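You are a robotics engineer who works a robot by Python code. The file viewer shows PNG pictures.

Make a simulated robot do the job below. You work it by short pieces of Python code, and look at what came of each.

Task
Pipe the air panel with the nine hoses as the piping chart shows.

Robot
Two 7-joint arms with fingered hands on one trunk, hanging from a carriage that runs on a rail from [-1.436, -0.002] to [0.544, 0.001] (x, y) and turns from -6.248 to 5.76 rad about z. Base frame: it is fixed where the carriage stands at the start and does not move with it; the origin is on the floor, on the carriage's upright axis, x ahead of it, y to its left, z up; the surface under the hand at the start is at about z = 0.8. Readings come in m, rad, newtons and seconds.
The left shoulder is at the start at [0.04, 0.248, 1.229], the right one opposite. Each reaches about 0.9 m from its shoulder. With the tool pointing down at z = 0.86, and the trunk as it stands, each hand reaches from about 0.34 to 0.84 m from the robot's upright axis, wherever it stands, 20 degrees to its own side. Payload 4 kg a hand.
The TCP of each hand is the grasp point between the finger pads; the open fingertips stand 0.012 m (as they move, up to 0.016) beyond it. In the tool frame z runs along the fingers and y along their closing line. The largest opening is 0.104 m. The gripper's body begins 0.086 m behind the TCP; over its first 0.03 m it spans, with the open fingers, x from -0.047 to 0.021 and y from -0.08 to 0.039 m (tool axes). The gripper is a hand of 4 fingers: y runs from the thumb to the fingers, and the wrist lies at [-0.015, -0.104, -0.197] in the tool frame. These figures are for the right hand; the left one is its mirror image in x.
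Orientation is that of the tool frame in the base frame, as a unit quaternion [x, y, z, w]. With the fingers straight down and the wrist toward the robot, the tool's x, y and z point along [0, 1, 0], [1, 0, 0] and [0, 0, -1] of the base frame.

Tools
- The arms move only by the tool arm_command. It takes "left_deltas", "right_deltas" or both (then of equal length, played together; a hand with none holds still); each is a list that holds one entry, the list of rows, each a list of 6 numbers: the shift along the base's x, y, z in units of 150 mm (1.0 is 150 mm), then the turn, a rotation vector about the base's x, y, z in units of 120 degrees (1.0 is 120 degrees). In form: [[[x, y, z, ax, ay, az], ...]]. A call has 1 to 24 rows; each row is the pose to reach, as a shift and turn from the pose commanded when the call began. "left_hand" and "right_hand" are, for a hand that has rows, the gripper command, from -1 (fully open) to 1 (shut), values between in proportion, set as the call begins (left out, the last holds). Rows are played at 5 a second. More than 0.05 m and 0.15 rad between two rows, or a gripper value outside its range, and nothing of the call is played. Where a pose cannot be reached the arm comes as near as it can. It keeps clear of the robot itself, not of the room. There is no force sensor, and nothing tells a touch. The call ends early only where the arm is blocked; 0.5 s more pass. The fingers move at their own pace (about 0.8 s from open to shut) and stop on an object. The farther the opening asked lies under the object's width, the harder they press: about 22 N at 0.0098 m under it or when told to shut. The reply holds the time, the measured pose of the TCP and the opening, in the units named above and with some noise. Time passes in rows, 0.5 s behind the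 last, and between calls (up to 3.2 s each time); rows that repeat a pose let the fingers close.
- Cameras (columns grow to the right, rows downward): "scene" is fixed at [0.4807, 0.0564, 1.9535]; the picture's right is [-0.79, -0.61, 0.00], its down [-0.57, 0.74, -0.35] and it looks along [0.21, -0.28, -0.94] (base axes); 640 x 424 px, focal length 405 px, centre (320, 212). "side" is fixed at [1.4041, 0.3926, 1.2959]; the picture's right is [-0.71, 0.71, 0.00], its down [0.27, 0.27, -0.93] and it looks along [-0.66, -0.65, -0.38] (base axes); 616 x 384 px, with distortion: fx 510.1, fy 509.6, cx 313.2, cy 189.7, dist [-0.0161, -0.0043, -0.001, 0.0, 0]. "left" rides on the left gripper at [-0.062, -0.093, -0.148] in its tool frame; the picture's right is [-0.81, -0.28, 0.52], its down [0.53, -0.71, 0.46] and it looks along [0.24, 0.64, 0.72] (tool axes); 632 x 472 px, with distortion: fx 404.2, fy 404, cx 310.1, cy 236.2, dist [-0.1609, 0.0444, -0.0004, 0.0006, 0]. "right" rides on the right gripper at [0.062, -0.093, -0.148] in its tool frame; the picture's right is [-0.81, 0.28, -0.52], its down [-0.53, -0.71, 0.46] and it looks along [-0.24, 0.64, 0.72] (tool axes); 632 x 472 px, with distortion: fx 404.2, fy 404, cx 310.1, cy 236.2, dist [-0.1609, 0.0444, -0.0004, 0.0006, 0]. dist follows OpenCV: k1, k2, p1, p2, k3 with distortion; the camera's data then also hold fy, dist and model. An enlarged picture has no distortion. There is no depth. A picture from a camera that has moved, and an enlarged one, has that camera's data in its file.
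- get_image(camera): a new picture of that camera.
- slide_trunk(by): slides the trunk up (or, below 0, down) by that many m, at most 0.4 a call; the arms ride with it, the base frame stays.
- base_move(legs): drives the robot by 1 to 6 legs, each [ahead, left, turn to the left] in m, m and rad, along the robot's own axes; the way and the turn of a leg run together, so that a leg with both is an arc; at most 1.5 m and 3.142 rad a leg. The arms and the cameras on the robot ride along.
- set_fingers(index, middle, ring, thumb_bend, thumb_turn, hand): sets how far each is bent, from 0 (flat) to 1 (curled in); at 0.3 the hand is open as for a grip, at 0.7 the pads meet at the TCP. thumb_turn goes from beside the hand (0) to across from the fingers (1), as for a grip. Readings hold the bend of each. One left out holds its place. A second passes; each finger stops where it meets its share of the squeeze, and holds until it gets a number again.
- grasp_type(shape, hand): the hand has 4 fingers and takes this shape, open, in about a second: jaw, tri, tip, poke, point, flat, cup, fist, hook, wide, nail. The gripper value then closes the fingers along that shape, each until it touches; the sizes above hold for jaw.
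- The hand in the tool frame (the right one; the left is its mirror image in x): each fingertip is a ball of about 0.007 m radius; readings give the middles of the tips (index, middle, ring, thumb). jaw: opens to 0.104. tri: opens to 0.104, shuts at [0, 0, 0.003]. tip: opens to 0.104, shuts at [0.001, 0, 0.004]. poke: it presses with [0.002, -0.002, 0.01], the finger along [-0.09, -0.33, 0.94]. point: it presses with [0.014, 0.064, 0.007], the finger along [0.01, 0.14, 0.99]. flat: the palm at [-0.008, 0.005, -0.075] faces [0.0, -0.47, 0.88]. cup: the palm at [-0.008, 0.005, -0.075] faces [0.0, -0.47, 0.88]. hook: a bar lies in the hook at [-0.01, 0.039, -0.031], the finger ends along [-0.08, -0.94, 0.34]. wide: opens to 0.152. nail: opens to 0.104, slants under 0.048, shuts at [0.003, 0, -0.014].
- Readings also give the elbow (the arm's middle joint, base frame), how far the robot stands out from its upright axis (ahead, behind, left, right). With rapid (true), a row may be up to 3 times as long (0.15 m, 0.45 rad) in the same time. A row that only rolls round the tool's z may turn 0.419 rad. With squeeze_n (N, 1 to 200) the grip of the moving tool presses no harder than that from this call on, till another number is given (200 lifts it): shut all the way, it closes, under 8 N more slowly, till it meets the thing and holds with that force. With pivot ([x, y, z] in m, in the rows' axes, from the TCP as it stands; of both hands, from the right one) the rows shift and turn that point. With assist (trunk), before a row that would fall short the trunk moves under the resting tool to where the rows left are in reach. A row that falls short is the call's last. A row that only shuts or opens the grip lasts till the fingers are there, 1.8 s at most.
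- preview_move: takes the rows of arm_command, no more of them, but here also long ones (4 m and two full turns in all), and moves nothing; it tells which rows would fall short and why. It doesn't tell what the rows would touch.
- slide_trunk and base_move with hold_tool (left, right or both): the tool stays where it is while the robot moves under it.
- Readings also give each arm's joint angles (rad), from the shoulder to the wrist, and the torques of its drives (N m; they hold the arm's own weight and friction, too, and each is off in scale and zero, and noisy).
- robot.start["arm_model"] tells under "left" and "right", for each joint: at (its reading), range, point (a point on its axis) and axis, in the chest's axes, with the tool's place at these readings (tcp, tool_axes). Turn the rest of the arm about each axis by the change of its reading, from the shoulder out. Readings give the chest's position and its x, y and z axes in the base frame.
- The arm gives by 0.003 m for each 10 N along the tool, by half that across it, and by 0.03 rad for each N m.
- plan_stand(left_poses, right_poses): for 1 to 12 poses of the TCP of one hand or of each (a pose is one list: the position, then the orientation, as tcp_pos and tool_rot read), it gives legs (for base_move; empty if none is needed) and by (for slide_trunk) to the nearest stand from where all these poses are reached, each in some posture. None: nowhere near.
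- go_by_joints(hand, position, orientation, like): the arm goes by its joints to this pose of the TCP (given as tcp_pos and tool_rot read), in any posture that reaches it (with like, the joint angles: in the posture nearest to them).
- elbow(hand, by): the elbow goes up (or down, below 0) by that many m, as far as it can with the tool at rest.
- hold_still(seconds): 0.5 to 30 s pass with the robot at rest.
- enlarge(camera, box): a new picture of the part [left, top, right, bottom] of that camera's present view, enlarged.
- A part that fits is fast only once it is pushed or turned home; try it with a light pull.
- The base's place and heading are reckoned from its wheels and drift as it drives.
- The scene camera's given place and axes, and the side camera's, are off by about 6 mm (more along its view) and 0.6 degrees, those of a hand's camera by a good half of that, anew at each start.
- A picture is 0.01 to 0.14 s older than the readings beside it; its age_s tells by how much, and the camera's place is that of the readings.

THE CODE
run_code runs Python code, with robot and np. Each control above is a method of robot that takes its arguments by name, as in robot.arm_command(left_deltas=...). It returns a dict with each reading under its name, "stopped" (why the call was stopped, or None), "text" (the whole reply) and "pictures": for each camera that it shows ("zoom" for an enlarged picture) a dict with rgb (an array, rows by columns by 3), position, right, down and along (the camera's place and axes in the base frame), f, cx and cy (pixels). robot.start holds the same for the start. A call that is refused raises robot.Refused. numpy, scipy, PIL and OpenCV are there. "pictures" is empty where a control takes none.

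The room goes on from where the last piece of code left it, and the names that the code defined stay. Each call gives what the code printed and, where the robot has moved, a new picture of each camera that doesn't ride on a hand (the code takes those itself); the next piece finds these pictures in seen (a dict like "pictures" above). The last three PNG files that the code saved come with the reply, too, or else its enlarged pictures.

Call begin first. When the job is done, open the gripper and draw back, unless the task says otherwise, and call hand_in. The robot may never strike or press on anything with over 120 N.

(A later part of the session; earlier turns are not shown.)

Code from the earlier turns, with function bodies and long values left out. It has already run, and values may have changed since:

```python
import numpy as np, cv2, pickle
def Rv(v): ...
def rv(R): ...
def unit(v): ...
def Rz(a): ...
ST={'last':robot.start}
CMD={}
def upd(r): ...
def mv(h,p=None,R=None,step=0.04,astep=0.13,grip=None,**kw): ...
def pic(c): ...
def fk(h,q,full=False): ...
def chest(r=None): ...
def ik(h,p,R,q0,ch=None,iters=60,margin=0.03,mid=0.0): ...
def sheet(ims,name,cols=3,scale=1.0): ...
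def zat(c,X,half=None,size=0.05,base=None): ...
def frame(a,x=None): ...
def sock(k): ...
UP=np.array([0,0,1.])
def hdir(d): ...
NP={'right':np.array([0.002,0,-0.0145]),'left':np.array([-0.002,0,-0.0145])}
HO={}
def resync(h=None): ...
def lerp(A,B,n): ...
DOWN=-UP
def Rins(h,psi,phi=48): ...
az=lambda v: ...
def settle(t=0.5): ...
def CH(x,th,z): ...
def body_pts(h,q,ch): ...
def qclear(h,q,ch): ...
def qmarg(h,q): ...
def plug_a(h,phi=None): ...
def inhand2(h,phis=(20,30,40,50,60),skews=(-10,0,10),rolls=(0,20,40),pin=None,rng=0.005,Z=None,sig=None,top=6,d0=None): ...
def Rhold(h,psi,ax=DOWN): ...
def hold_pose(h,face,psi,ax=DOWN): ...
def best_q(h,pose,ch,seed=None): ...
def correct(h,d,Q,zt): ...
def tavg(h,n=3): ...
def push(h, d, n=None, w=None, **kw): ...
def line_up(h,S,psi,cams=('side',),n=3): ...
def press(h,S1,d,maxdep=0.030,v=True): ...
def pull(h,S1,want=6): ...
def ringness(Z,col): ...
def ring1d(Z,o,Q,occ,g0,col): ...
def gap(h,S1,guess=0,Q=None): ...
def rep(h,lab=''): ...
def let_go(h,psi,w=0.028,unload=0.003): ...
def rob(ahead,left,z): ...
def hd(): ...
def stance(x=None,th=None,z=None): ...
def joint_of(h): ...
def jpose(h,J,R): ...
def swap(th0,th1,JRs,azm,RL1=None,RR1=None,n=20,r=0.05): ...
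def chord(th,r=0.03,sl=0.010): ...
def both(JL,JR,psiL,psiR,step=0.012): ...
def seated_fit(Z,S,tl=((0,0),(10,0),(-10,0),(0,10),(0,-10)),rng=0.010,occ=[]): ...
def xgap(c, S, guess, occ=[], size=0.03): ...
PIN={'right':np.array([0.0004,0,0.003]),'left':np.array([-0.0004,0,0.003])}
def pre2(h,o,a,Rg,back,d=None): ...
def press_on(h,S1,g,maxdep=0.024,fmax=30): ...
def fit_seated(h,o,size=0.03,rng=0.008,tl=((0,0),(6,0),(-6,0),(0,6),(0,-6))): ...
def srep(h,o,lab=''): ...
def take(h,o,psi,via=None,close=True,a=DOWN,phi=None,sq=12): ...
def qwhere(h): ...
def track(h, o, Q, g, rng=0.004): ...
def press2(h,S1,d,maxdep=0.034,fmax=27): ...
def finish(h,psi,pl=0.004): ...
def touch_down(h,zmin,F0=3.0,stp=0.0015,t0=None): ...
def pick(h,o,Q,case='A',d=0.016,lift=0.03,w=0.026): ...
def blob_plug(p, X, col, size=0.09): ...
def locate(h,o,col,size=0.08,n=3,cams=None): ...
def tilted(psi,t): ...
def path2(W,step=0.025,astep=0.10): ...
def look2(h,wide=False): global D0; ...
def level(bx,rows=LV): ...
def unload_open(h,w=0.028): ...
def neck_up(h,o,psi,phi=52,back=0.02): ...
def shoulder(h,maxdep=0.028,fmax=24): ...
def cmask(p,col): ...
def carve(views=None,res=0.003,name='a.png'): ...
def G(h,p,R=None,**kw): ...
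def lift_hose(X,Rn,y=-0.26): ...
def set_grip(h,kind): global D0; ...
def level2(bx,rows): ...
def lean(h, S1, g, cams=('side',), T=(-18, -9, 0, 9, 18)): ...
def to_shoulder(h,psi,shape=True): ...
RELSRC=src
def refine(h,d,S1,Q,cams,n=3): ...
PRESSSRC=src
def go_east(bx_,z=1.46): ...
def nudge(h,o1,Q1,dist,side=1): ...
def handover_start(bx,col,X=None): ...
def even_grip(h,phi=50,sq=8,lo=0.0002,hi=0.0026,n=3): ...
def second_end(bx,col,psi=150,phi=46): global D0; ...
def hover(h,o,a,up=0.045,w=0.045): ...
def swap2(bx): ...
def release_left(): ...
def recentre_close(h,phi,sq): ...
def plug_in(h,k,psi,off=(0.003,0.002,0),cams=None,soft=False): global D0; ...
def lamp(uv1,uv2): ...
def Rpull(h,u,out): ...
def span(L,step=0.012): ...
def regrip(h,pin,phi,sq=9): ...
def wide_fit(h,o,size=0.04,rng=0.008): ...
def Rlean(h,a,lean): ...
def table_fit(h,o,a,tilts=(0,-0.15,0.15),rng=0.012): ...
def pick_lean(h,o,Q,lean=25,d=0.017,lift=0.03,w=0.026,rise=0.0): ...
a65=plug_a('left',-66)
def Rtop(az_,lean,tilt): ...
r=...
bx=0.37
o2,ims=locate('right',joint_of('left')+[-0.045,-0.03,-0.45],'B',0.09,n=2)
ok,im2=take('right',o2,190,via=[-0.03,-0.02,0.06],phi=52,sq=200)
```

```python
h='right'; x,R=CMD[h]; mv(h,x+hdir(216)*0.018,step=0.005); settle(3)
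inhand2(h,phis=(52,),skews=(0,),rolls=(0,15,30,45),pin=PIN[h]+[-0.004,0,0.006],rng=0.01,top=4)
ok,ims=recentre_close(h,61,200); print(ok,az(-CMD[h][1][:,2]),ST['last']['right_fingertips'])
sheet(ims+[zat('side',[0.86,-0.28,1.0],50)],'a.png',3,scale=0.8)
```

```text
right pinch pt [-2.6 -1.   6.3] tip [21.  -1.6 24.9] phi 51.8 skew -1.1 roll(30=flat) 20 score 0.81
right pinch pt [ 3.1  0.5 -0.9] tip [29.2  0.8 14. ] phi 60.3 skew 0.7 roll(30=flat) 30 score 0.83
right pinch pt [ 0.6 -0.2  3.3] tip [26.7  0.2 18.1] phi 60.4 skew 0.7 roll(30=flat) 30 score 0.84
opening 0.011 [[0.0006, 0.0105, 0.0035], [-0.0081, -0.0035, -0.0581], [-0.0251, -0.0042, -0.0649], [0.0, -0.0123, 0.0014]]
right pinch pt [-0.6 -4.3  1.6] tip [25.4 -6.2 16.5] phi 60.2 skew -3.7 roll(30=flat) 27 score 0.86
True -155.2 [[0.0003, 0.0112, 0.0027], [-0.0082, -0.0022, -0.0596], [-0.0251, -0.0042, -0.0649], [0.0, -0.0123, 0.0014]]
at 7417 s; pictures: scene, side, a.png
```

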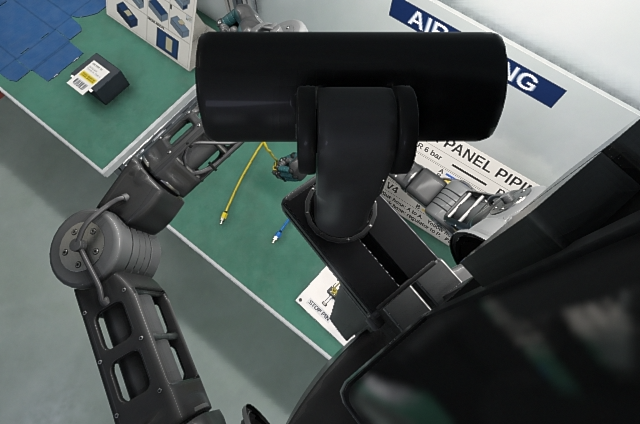

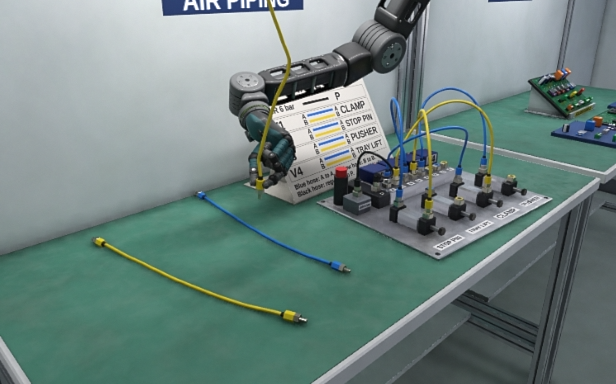

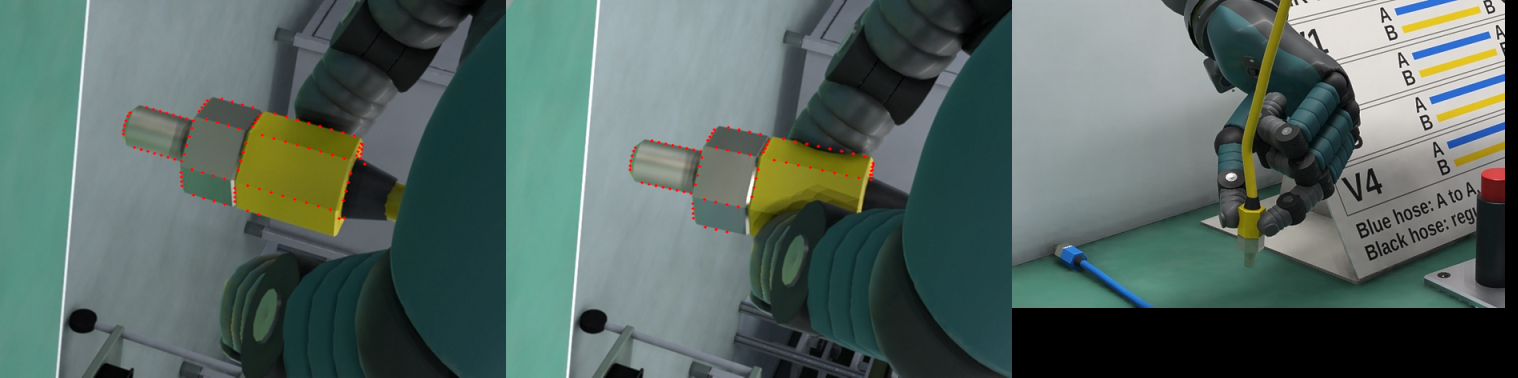

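```python
def pair(JR,psi,up=0.405,off=(0.048,0.0),azl=5,step=0.012):
    JR=np.array(JR,float); r=path2([(jpose('left',JR+[off[0],off[1],up],Rtop(azl,55,0)),jpose('right',JR,Rhold('right',psi)))],step=step,astep=0.05); return r
print(joint_of('right'),joint_of('left'))
r=pair([bx+0.52,-0.285,0.99],178); print(r['left_joint angles'],r['right_joint angles'],r['right_elbow'],r['left_elbow'])
if r['right_elbow'][1]<-0.435:
    r=upd(robot.elbow(hand='right',by=-0.04)); resync('right'); print(r['right_elbow'])
for h in ('left','right'): print([(np.round(p,2).tolist(),r_) for p,r_ in body_pts(h,np.array(ST['last'][h+'_joint angles']),chest())[0]])
ims=[look2('right'),zat('left',joint_of('left'),size=0.04),zat('side',[0.87,-0.3,1.08],80)]
sheet(ims,'a.png',3,scale=0.8)
```

```text
[ 0.8712 -0.2761  0.9816] [ 0.9025 -0.2587  1.3886]
[1.489, 0.073, -1.285, 1.461, 0.557, -1.185, -0.162] [0.035, 0.202, -0.106, 1.484, 1.354, -0.848, -2.527] [0.3775, -0.3201, 1.1337] [0.7858, 0.1476, 1.4345]
[([0.6, 0.2, 1.44], 0.06), ([0.69, 0.17, 1.44], 0.06), ([0.79, 0.15, 1.43], 0.06), ([0.79, 0.03, 1.46], 0.055), ([0.8, -0.08, 1.49], 0.055), ([0.8, -0.19, 1.52], 0.055), ([0.8, -0.21, 1.43], 0.025), ([0.85, -0.24, 1.49], 0.04)]
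[([0.36, -0.28, 1.32], 0.06), ([0.37, -0.3, 1.23], 0.06), ([0.38, -0.32, 1.13], 0.06), ([0.49, -0.34, 1.12], 0.055), ([0.6, -0.36, 1.1], 0.055), ([0.72, -0.38, 1.08], 0.055), ([0.73, -0.36, 0.99], 0.025), ([0.77, -0.33, 1.05], 0.04)]
right pinch pt [-0.2 -4.3  1.9] tip [25.9 -5.5 16.5] phi 60.9 skew -2.3 roll(30=flat) 27 score 0.73
at 7421 s; pictures: scene, side, a.png
```

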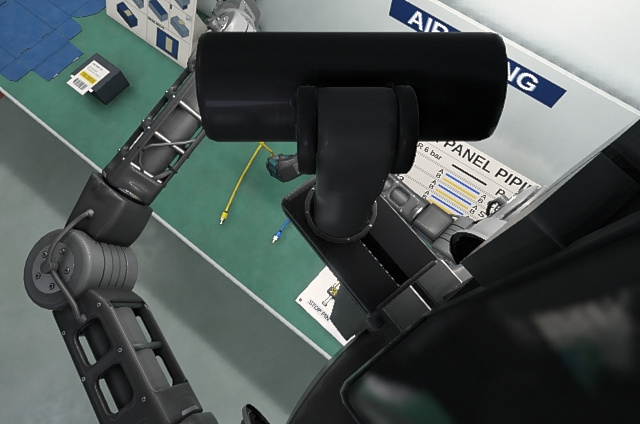

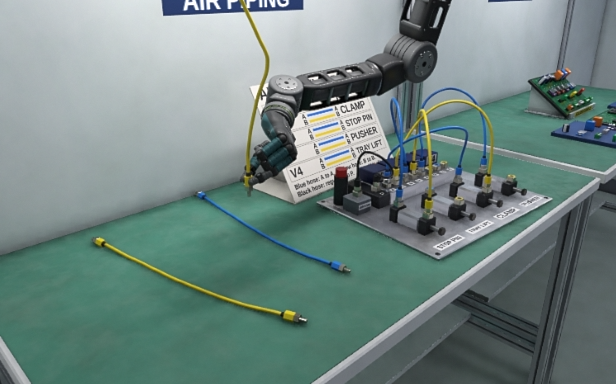

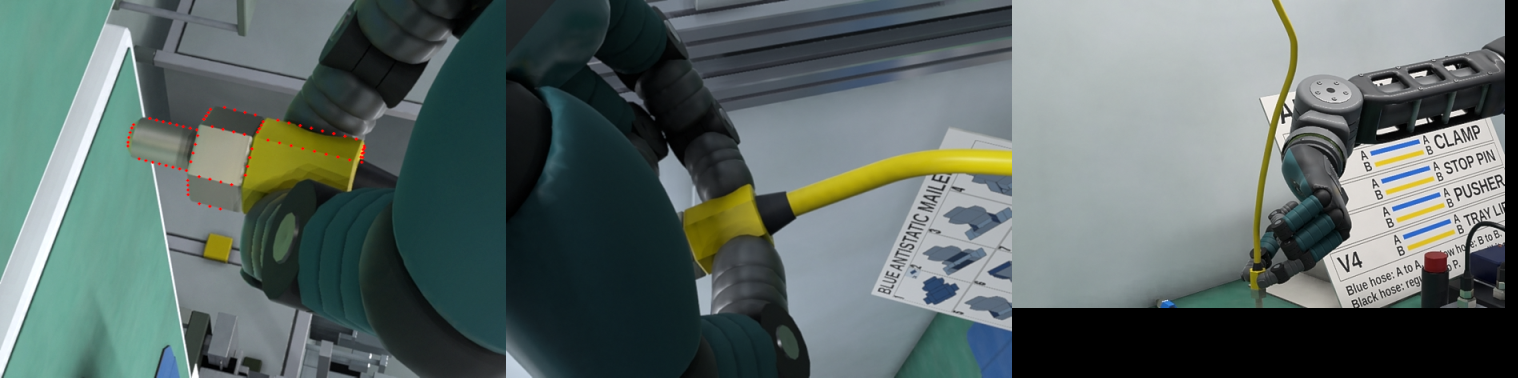

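```python
stance(None,None,1.62); stance(-0.23); print(joint_of('right'),qwhere('right'))
r=pair([0.225,-0.355,1.165],178); print(r['right_elbow'],qwhere('right'))
stance(None,None,1.42); print(joint_of('right'),joint_of('left'),qwhere('right'))
ims=[look2('right'),zat('left',joint_of('left'),size=0.04),zat('side',[0.28,-0.3,1.05],70),pic('right')]
sheet(ims,'a.png',2,scale=0.9)
```

```text
stance [0.3677, 0.0007, -0.247] 1.6195 [0.372, 0.22]
stance [-0.223, -0.0022, -0.242] 1.6195 [0.371, 0.163]
[ 0.2945 -0.2869  1.1591] [(0.163, [-0.109, -0.342, 1.284], 0.055, 3), (0.166, [0.004, -0.362, 1.266], 0.055, 4), (0.201, [-0.223, -0.322, 1.302], 0.06, 2)]
[-0.2803, -0.3501, 1.3113] [(0.094, [-0.061, -0.416, 1.275], 0.055, 4), (0.12, [0.052, -0.45, 1.256], 0.055, 5), (0.131, [-0.171, -0.383, 1.293], 0.055, 3)]
stance [-0.2231, -0.0022, -0.242] 1.4195 [0.303, 0.082]
[ 0.2232 -0.3551  0.9664] [ 0.2726 -0.3547  1.3724] [(0.082, [-0.282, -0.351, 1.112], 0.06, 2), (0.094, [-0.062, -0.416, 1.075], 0.055, 4), (0.109, [-0.172, -0.383, 1.093], 0.055, 3)]
right pinch pt [-0.7 -3.6  3.3] tip [25.4 -5.4 17.9] phi 60.8 skew -3.5 roll(30=flat) 27 score 0.8
at 7434 s; pictures: scene, side, a.png
```

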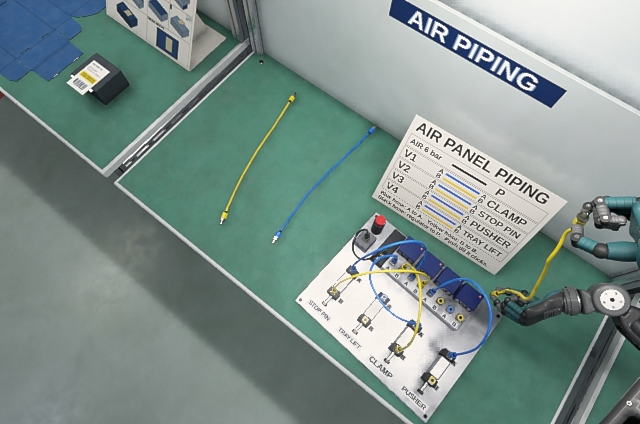

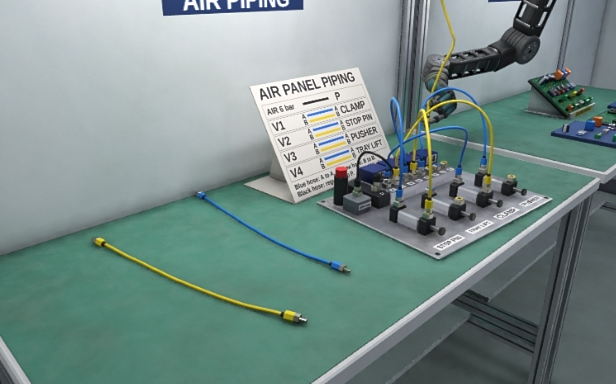

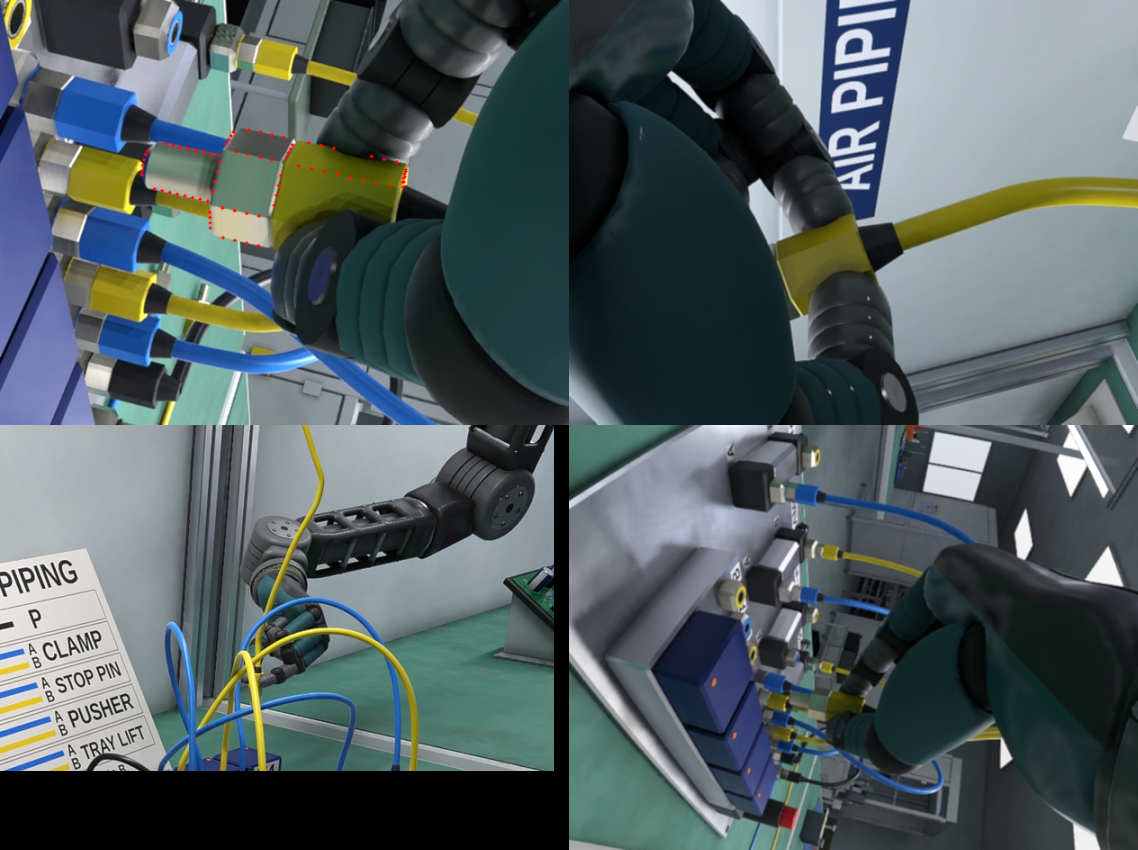

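```python
S=sock('V3B')+[0.003,0.001,0]
r=pair([0.27,-0.31,0.95],166,azl=-5,step=0.008); look2('right')
stance(None,None,1.40)
r=pair([S[0],S[1],0.925],162,azl=-8,off=(0.04,0.01),step=0.006); print(r['right_joint angles'],r['left_joint angles'],qwhere('right'))
ims=[look2('right'),zat('scene',S,32),zat('side',S+UP*0.03,32),pic('right')]
sheet(ims,'a.png',2,scale=0.9)
```

```text
right pinch pt [-0.6 -4.3  2.9] tip [24.7 -4.8 19. ] phi 57.5 skew -1.0 roll(30=flat) 28 score 0.79
stance [-0.2231, -0.0022, -0.242] 1.4005 [0.362, 0.054]
[0.037, 0.216, -0.262, 1.52, 1.005, -0.534, -2.082] [1.632, 0.243, -1.494, 1.529, 0.819, -0.85, -0.229] [(0.067, [-0.222, -0.321, 1.083], 0.06, 2), (0.075, [0.13, -0.315, 0.938], 0.025, 6), (0.089, [0.188, -0.29, 0.997], 0.04, 7)]
right pinch pt [-0.2 -4.6  2.3] tip [25.4 -5.3 18. ] phi 58.6 skew -1.4 roll(30=flat) 28 score 0.81
at 7440 s; pictures: scene, side, a.png
```

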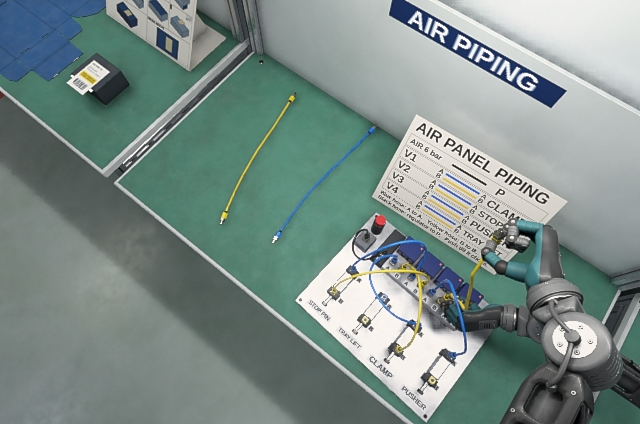

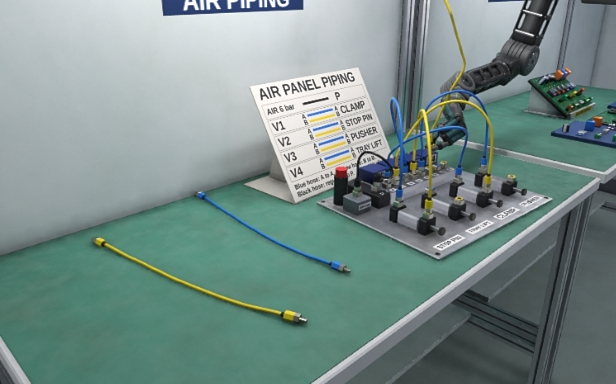

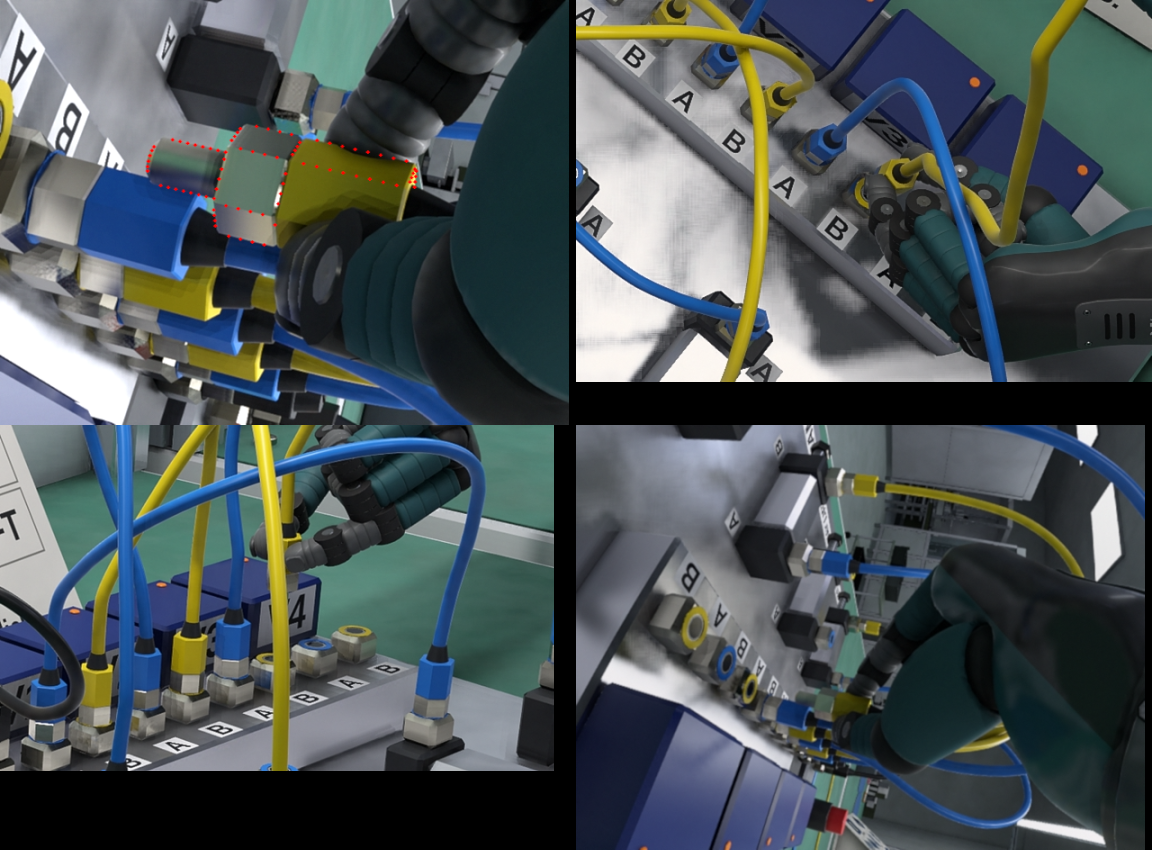

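```python
G('left',CMD['left'][0]+DOWN*0.03,step=0.008)
st,S1,d=plug_in('right','V3B',162,off=(0.003,0.001,0),cams=('side',))
print(st,S1,d,ST['last']['right_fingertips'],ST['last']['left_fingertips'])
```

```text
right pinch pt [-0.2 -4.8  2.2] tip [25.4 -5.6 17.8] phi 58.7 skew -1.5 roll(30=flat) 28 score 0.82
 own d [-4.5  2.   7.7] ring 0.68 1.017 tilt [ 0. -0.]
  side d [-9.4  1.5 10.7] ring 0.48 plug 0.2 NOT USED
 fused d [-4.4  2.1  7.8] n 1
right pinch pt [-0.5 -4.4  2.8] tip [24.6 -4.7 19.1] phi 57.1 skew -0.7 roll(30=flat) 28 score 0.81
 own d [4.8 1.1 1.9] ring 0.89 1.02 tilt [1.8 0.2]
  side d [ 1.4  2.  -0.7] ring 0.43 plug 0.38 NOT USED
 fused d [4.8 1.1 2. ] n 1
right pinch pt [-0.5 -4.4  2.9] tip [24.8 -4.8 19. ] phi 57.4 skew -0.8 roll(30=flat) 28 score 0.83
 own d [1.9 0.7 2.1] ring 0.9 1.042 tilt [-0.5 -0.1]
  side d [-3.8  1.5  1. ] ring 0.43 plug 0.4 NOT USED
 fused d [1.9 0.7 2.2] n 1
right pinch pt [-0.6 -4.3  3. ] tip [24.6 -4.8 19.2] phi 57.1 skew -1.0 roll(30=flat) 28 score 0.82
 own d [-0.1 -0.9  3.3] ring 0.89 1.04 tilt [-0.3 -0.4]
  side d [-5.4  0.1  1.5] ring 0.45 plug 0.39 NOT USED
 fused d [-0.  -0.9  3.4] n 1
right pinch pt [-0.6 -4.3  2.9] tip [24.6 -4.8 19.2] phi 57.1 skew -0.9 roll(30=flat) 28 score 0.84
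 own d [-0.7  0.   3.3] ring 0.9 1.038 tilt [-0.3 -0.3]
  side d [-5.6  0.9  1.3] ring 0.45 plug 0.32 NOT USED
 fused d [-0.7  0.   3.4] n 1
socket off [7.5 2.3 0. ]
in 5 F [-2.4 -0.6  3.8] moved [ 1.  -1.8 -4.9] gap 10.0 0.75 0.59 tilt [0.4 0.4] slip -0.1
in 9 F [-1.8  1.   6.3] moved [ 1.8  0.3 -7.9] gap 7.2 0.74 0.59 tilt [-1.  -2.7] slip -1.0
in 13 F [ 0.6  1.6 10.1] moved [ 1.4  0.  -7.3] gap 6.8 0.82 0.56 tilt [-6.1 -2.9] slip -1.6
in 17 F [ 1.9  1.2 12.9] moved [ 1.1 -0.3 -8.8] gap 5.5 0.81 0.56 tilt [-5.9 -2.1] slip -1.8
in 21 F [ 3.2  1.7 11.2] moved [ -2.1  -1.7 -14.2] gap -0.1 0.91 0.36 tilt [-3.3 -0.9] slip -1.2
in 24 F [ 0.7  2.1 14.3] moved [ -2.2  -2.4 -17. ] gap 0.1 0.86 0.34 tilt [0.1 0.3] slip -3.2
home
home [ 0.3161 -0.2793  0.8527] [-0.0007  0.      0.0034] [[0.0017, 0.0111, 0.0033], [-0.0082, -0.0022, -0.0596], [-0.0251, -0.0042, -0.0649], [-0.0019, -0.011, 0.0023]] [[-0.003, 0.0098, -0.014], [0.0086, -0.0017, -0.059], [0.0247, -0.0035, -0.0663], [-0.0021, -0.0137, -0.0147]]
at 7457 s; pictures: scene, side, a.png
```

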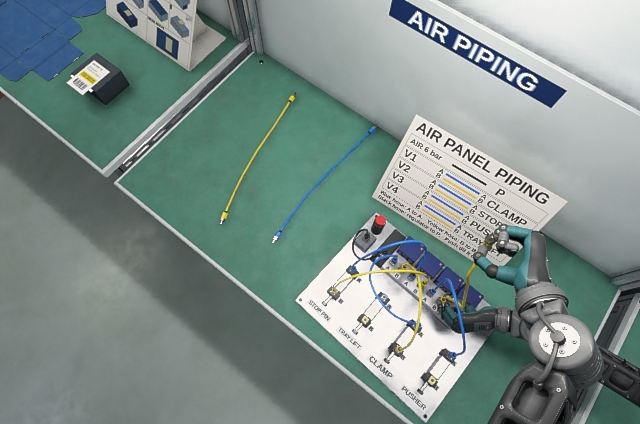

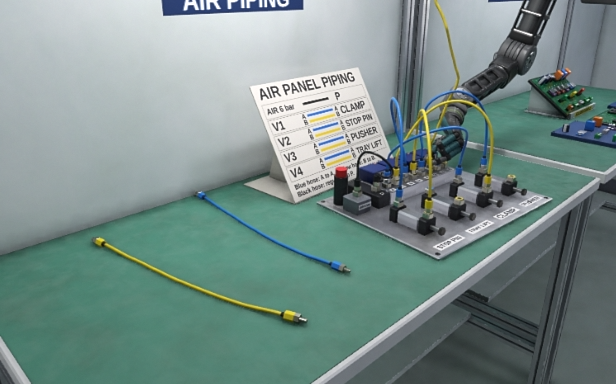

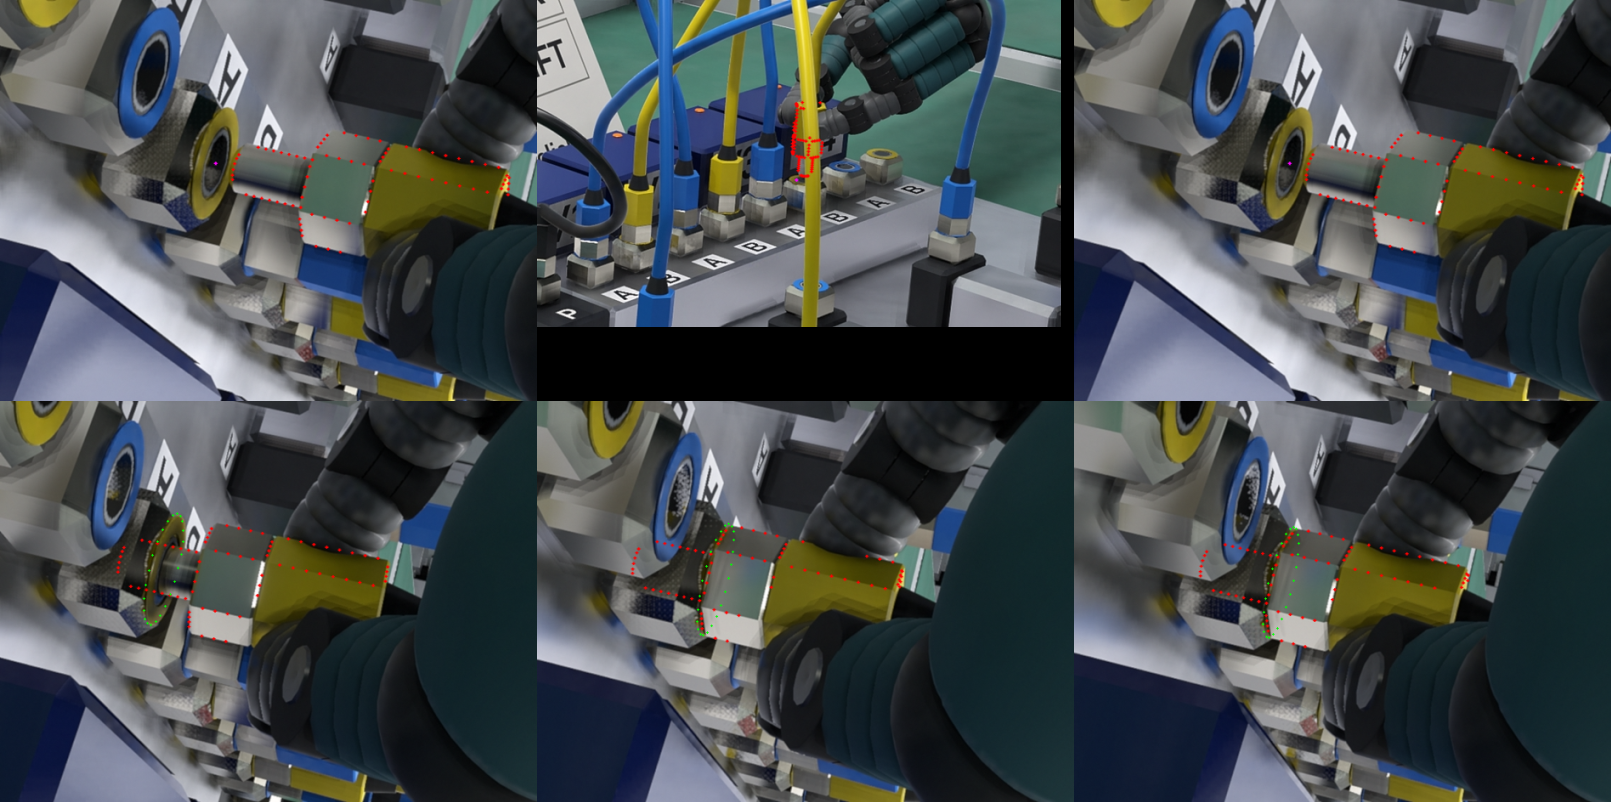

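```python
ok,ims=finish('right',162,pl=0.006); print(ok)
r=G('right',[0.215,-0.335,0.95],Rins('right',185,52),step=0.012); print(r['right_elbow'],qwhere('right'))
print(RELSRC); print(PRESSSRC)
sheet(ims+[pic('right'),zat('left',joint_of('left'),size=0.04)],'a.png',2,scale=0.8)
```

```text
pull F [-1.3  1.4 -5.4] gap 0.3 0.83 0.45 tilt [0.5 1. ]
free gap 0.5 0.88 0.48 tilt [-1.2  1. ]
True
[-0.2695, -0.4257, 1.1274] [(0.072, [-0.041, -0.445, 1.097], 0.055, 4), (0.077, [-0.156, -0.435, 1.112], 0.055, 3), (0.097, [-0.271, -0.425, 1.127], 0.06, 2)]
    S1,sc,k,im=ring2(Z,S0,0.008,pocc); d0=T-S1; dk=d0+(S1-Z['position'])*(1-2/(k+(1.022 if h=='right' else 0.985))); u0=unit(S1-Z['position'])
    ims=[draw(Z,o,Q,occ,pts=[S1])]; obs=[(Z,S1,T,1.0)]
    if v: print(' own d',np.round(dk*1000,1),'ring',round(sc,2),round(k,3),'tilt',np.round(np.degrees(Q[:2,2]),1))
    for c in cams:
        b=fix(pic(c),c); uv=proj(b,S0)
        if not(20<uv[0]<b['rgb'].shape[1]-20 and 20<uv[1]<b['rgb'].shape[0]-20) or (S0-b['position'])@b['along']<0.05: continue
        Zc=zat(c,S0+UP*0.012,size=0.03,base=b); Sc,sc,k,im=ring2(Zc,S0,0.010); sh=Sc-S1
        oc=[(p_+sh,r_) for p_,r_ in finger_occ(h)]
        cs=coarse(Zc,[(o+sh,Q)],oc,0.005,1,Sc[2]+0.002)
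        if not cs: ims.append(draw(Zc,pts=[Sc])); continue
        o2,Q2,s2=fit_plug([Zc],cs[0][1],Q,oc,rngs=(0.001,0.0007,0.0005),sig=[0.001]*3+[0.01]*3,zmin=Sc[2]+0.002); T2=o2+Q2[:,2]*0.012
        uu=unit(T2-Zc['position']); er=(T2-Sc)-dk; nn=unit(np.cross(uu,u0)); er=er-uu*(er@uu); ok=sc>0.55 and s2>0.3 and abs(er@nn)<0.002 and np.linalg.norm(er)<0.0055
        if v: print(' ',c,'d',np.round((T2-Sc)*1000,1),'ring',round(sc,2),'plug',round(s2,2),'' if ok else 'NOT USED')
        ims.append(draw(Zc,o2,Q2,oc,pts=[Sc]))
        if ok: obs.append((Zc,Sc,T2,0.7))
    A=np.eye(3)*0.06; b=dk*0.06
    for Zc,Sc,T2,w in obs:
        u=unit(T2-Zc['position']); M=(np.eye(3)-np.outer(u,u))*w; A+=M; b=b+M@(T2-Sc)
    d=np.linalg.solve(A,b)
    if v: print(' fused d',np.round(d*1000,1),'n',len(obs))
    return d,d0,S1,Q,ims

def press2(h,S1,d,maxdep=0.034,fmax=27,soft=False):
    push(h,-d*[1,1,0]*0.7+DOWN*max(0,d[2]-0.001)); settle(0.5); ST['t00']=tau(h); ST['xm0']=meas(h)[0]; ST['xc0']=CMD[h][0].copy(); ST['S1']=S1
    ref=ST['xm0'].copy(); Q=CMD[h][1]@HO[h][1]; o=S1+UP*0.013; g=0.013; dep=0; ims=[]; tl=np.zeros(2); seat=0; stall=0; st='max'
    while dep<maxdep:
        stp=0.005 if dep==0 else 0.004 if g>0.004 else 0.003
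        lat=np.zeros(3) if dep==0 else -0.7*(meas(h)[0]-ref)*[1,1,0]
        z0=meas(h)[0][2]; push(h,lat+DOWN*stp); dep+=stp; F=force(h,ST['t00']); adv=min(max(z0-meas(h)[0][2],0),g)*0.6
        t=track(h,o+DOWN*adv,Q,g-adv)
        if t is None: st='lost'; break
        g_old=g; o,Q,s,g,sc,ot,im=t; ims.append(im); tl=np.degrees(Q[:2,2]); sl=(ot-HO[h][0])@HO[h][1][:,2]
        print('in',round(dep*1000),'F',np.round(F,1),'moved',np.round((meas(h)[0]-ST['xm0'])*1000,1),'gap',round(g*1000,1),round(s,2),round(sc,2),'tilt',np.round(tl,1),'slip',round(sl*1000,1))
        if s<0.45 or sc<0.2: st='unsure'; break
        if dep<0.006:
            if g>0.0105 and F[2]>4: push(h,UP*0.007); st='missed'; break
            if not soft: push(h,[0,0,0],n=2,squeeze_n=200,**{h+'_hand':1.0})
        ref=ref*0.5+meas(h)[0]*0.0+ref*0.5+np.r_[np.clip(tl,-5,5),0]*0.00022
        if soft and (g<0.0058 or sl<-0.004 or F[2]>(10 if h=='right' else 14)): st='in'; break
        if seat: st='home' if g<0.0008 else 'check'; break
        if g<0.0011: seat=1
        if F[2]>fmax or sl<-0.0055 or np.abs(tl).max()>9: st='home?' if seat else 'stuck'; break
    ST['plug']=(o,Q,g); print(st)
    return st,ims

at 7467 s; pictures: scene, side, a.png
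```

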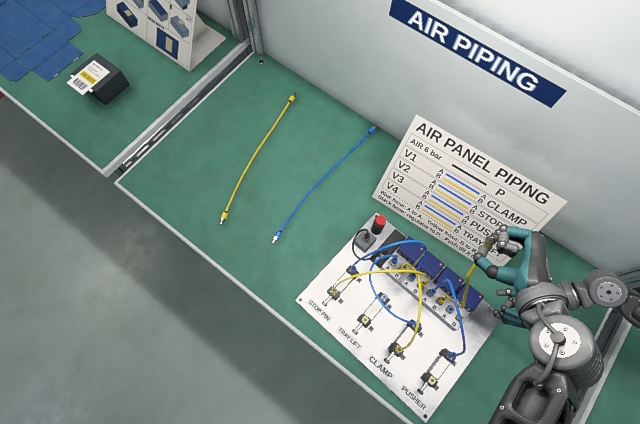

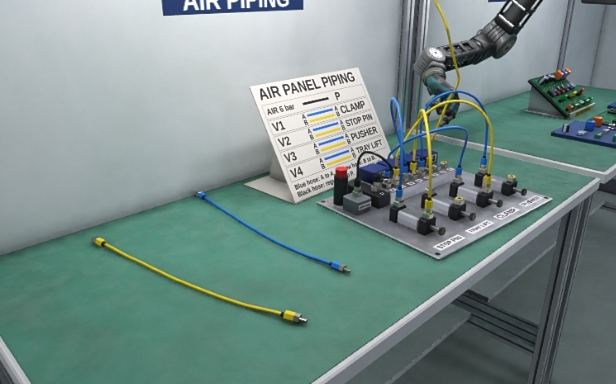

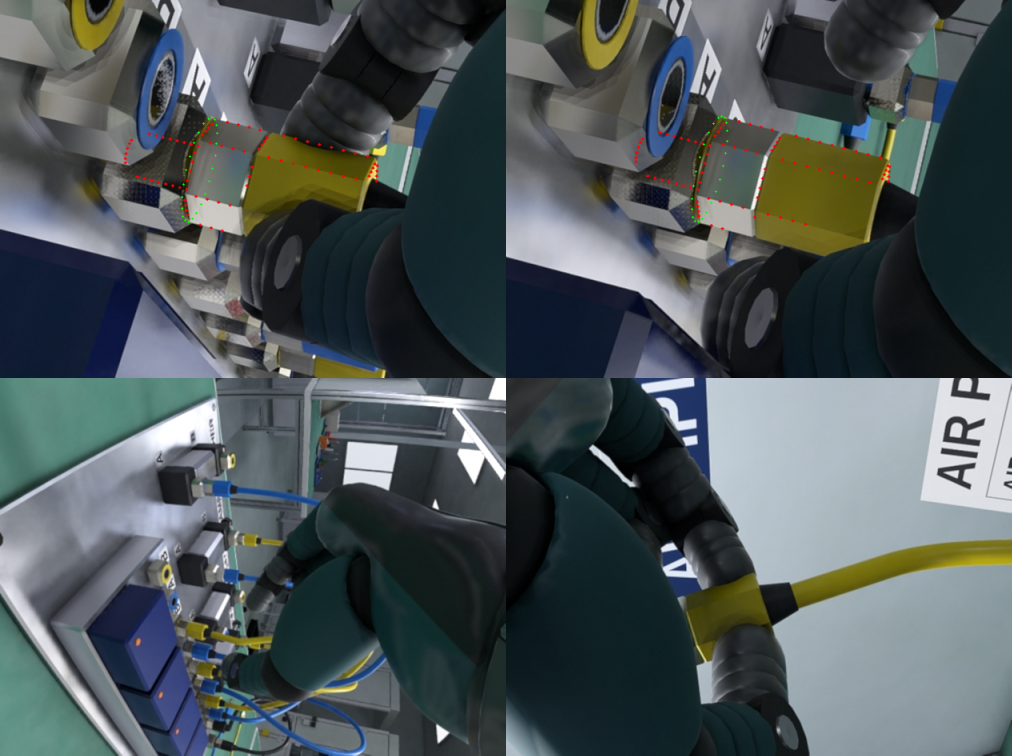

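```python
def Rn_(a,out): return Rpull('left',unit(a),out)
WL=[([0.31,-0.18,1.27],Rtop(45,40,10)),([0.27,-0.08,1.20],Rn_([0.2,1,-0.1],[-0.7,0.1,0.8])),([0.24,-0.05,1.09],Rn_([0.0,0.7,-0.7],[-0.9,0.45,0.3])),([0.22,-0.075,0.98],Rhold('left',135))]
q=np.array(ST['last']['left_joint angles']); cur=CMD['left']
for J_,R_ in WL:
    tg=jpose('left',J_,R_)
    for p_ in lerp(cur,tg,5): q,e_=ik('left',*p_,q)
    cur=tg; print(np.round(q,2),round(e_,4),round(qclear('left',q,chest()),3),round(np.degrees(np.linalg.norm(rv(R_@CMD['left'][1].T)))))
for ps in (100,120,135,150):
    for z_ in (1.40,1.35):
        tg=hold_pose('left',sock('PB')+UP*0.005,ps); q2,e_=ik('left',*tg,q,ch=CH(-0.223,-14,z_)); print(ps,z_,np.round(q2,2),round(e_,4),round(qclear('left',q2,CH(-0.223,-14,z_)),3))
```

```text
[ 1.45  0.23 -1.44  1.77  0.42 -1.68  0.67] 0.0 0.419 55
[ 0.9   0.39 -1.4   2.09 -0.49 -1.97  1.2 ] 0.0 0.345 91
[ 0.49  0.34 -1.37  1.87 -0.92 -1.98  2.09] 0.0 0.235 132
[ 0.26  0.43 -1.29  1.75 -0.9  -1.35  2.97] 0.0 0.138 162
100 1.4 [-0.09  0.29 -0.69  1.48 -1.42 -0.19  2.97] 0.0002 0.067
100 1.35 [ 0.24  0.59 -1.19  1.68 -1.   -0.57  2.97] 0.0001 0.067
120 1.4 [-0.12  0.18 -0.75  1.46 -1.41 -0.61  2.97] 0.0001 0.066
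120 1.35 [ 0.2   0.45 -1.22  1.65 -0.99 -0.98  2.97] 0.0001 0.066
135 1.4 [-0.21 -0.06 -0.61  1.39 -1.57 -0.75  2.97] 0.0043 0.07
135 1.35 [ 0.13  0.28 -1.14  1.57 -1.05 -1.21  2.97] 0.0001 0.069
150 1.4 [-0.26 -0.27 -0.45  1.28 -1.75 -0.9   2.97] 0.0424 0.07
150 1.35 [ 0.    0.04 -0.95  1.43 -1.25 -1.31  2.97] 0.0001 0.074
at 7467 s; pictures: none, as the robot has not moved
```

```python
q0=np.array(ST['last']['left_joint angles']); c_,C_=chest(); ot,Rt=HO['left']
for ps in (105,120,135):
  for sd in ([0.2,0.45,-1.2,1.65,2.1,1.0,-0.2],[0.9,0.8,-1.8,1.65,2.5,1.0,-0.2],[0.9,0.9,-1.9,1.65,-0.6,-1.0,2.5]):
    tg=hold_pose('left',sock('PB')+UP*0.005,ps); q2,e_=ik('left',*tg,sd,ch=CH(-0.223,-14,1.36)); print(ps,np.round(q2,2),round(e_,4),round(qclear('left',q2,CH(-0.223,-14,1.36)),3))
q1,e_=ik('left',*jpose('left',[0.22,-0.075,0.98],Rhold('left',120)),[0.2,0.45,-1.2,1.65,2.1,1.0,-0.2]); print(q0,np.round(q1,2))
for t in np.linspace(0,1,9):
    x,T=fk('left',q0+(q1-q0)*t); x=c_+C_@x; T=C_@T; J_=x+T@(ot-Rt[:,2]*0.033); print(round(t,2),np.round(J_,3),'a',np.round(T@Rt[:,2],2),'z',np.round(T[:,2],2),'chord',round(np.linalg.norm(J_-[0.313,-0.28,0.886]),3))
```

```text
105 [ 0.26  0.56 -1.25  1.64  2.12  0.69 -0.11] 0.0 0.066
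105 [ 0.7   0.57 -1.81  1.64  2.29  0.97  0.16] 0.0 0.066
105 [ 0.18  0.53 -1.14  1.64 -1.04 -0.63  2.97] 0.0001 0.066
120 [ 0.19  0.43 -1.21  1.62  2.12  0.96 -0.15] 0.0 0.066
120 [ 0.63  0.47 -1.76  1.62  2.4   1.25  0.12] 0.0 0.066
120 [ 0.15  0.42 -1.15  1.62 -1.04 -0.93  2.97] 0.0 0.066
135 [ 0.14  0.27 -1.16  1.53  2.08  1.2  -0.14] 0.0001 0.069
135 [ 0.57  0.33 -1.7   1.53  2.47  1.5   0.12] 0.0 0.069
135 [ 0.07  0.24 -1.08  1.53 -1.12 -1.15  2.97] 0.0001 0.069
[ 1.58   0.246 -1.511  1.538  0.747 -0.827 -0.195] [ 0.17  0.55 -1.17  1.82  2.22  1.   -0.25]
0.0 [ 0.352 -0.27   1.301] a [ 0.85 -0.11  0.52] z [ 0.81 -0.11 -0.57] chord 0.417
0.12 [ 0.291 -0.293  1.238] a [ 0.95 -0.18  0.24] z [ 0.56 -0.34 -0.76] chord 0.353
0.25 [ 0.236 -0.304  1.208] a [ 0.98 -0.22 -0.03] z [ 0.27 -0.55 -0.79] chord 0.332
0.38 [ 0.202 -0.302  1.198] a [ 0.93 -0.24 -0.28] z [ 0.05 -0.72 -0.69] chord 0.332
0.5 [ 0.194 -0.287  1.191] a [ 0.84 -0.23 -0.5 ] z [-0.06 -0.86 -0.51] chord 0.328
0.62 [ 0.207 -0.258  1.172] a [ 0.69 -0.2  -0.69] z [-0.02 -0.94 -0.34] chord 0.306
0.75 [ 0.227 -0.212  1.129] a [ 0.5  -0.14 -0.85] z [ 0.12 -0.96 -0.24] chord 0.267
0.88 [ 0.237 -0.15   1.062] a [ 0.27 -0.08 -0.96] z [ 0.31 -0.91 -0.26] chord 0.232
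1.0 [ 0.22  -0.075  0.98 ] a [-0.  0. -1.] z [ 0.46 -0.79 -0.41] chord 0.244
at 7467 s; pictures: none, as the robot has not moved
```

```python
def scan(h,tg,seed,ch):
    out=[]
    for q3 in (-0.2,-0.4,-0.6,-0.8,-1.0,-1.2):
        sd=np.array(seed,float); sd[2]=q3; sd[0]=seed[0]-(q3-seed[2])*0.7; sd[4]=seed[4]-(q3-seed[2])*0.5; sd[6]=seed[6]-(q3-seed[2])*0.4
        q,e_=ik(h,*tg,sd,ch=ch,margin=0.0); out.append((np.round(q,2).tolist(),round(e_,4),round(qmarg(h,q),2),round(float(qclear(h,q,ch)),3)))
    return out
for ps,th,z_ in ((115,-14,1.36),(115,-25,1.36),(130,-25,1.36),(100,-14,1.36)):
    print(ps,th,z_); [print('  ',o_) for o_ in scan('left',hold_pose('left',sock('PB')+UP*0.005,ps),[0.15,0.42,-1.15,1.62,-1.04,-0.93,2.97],CH(-0.223,th,z_))[:5]]
```

```text
115 -14 1.36
   ([-0.24, 0.14, -0.59, 1.63, -1.25, -0.41, 2.64], np.float64(0.0), 0.36, 0.065)
   ([-0.18, 0.21, -0.69, 1.63, -1.21, -0.5, 2.71], np.float64(0.0002), 0.29, 0.065)
   ([-0.11, 0.29, -0.79, 1.63, -1.18, -0.59, 2.78], np.float64(0.0001), 0.22, 0.065)
   ([-0.02, 0.36, -0.91, 1.63, -1.13, -0.68, 2.85], np.float64(0.0), 0.16, 0.065)
   ([0.08, 0.42, -1.05, 1.63, -1.08, -0.77, 2.92], np.float64(0.0001), 0.08, 0.065)
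115 -25 1.36
   ([-0.34, 0.21, -0.5, 1.73, -1.31, -0.52, 2.78], np.float64(0.0), 0.22, 0.065)
   ([-0.29, 0.29, -0.59, 1.73, -1.27, -0.6, 2.83], np.float64(0.0002), 0.17, 0.065)
   ([-0.22, 0.38, -0.7, 1.73, -1.22, -0.7, 2.88], np.float64(0.0001), 0.12, 0.065)
   ([-0.14, 0.46, -0.82, 1.73, -1.16, -0.8, 2.94], np.float64(0.0002), 0.06, 0.065)
   ([-0.04, 0.53, -0.96, 1.73, -1.1, -0.89, 3.0], np.float64(0.0001), 0.0, 0.065)
130 -25 1.36
   ([-0.34, 0.07, -0.53, 1.67, -1.44, -0.78, 2.87], np.float64(0.0), 0.13, 0.067)
   ([-0.29, 0.14, -0.6, 1.67, -1.38, -0.85, 2.89], np.float64(0.0001), 0.12, 0.067)
   ([-0.23, 0.21, -0.69, 1.67, -1.31, -0.94, 2.91], np.float64(0.0001), 0.09, 0.067)
   ([-0.16, 0.29, -0.8, 1.67, -1.23, -1.04, 2.95], np.float64(0.0001), 0.05, 0.067)
   ([-0.06, 0.37, -0.94, 1.67, -1.14, -1.14, 3.0], np.float64(0.0001), 0.01, 0.067)
100 -14 1.36
   ([-0.14, 0.31, -0.65, 1.64, -0.89, -0.22, 2.42], np.float64(0.0), 0.58, 0.067)
   ([-0.09, 0.36, -0.72, 1.64, -0.98, -0.27, 2.57], np.float64(0.0), 0.43, 0.067)
   ([-0.03, 0.42, -0.82, 1.64, -1.03, -0.33, 2.71], np.float64(0.0), 0.29, 0.067)
   ([0.05, 0.48, -0.94, 1.64, -1.06, -0.41, 2.84], np.float64(0.0), 0.17, 0.067)
   ([0.16, 0.54, -1.08, 1.64, -1.06, -0.5, 2.95], np.float64(0.0001), 0.05, 0.067)
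at 7467 s; pictures: none, as the robot has not moved
```

```python
h='left'; WL=[([0.31,-0.19,1.265],Rtop(45,40,10)),([0.27,-0.09,1.20],Rn_([0.3,1,-0.1],[-0.7,0.2,0.8])),([0.245,-0.055,1.10],Rn_([0.25,0.65,-0.7],[-0.7,0.7,0.3])),([0.222,-0.08,0.99],Rhold('left',108))]
ims=[]
for i,(J_,R_) in enumerate(WL):
    r=G(h,*jpose(h,J_,R_),step=0.015,astep=0.1); print(r['left_joint angles'],r['left_fingertips'][0],r['left_fingertips'][3])
    if i in (1,2): r=upd(robot.elbow(hand=h,by=-0.08)); resync(h); print('  elbow',r['left_joint angles'],r['left_elbow'])
    ims.append(zat(h,joint_of(h),size=0.04))
sheet(ims+[zat('side',[0.25,-0.15,1.0],60),pic('right')],'a.png',3,scale=0.8)
```

```text
[1.447, 0.201, -1.454, 1.744, 0.401, -1.669, 0.682] [-0.0041, 0.0097, -0.0135] [-0.0021, -0.0137, -0.0147]
[1.178, 0.429, -1.648, 2.108, -0.246, -1.967, 1.443] [-0.0041, 0.0097, -0.0135] [-0.0026, -0.0144, -0.0158]
  elbow [0.845, 0.408, -1.36, 2.108, -0.527, -1.859, 1.162] [0.1242, 0.2726, 1.2003]
[0.489, 0.555, -1.388, 2.039, -0.887, -1.632, 2.114] [-0.0041, 0.0097, -0.0135] [-0.0042, -0.014, -0.0149]
  elbow [-0.113, 0.255, -0.789, 2.039, -1.25, -1.117, 1.827] [-0.126, 0.2937, 1.0806]
[-0.18, 0.387, -0.674, 1.873, -0.801, -0.466, 2.382] [-0.0041, 0.0097, -0.0135] [-0.0042, -0.014, -0.0149]
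at 7480 s; pictures: scene, side, a.png
```

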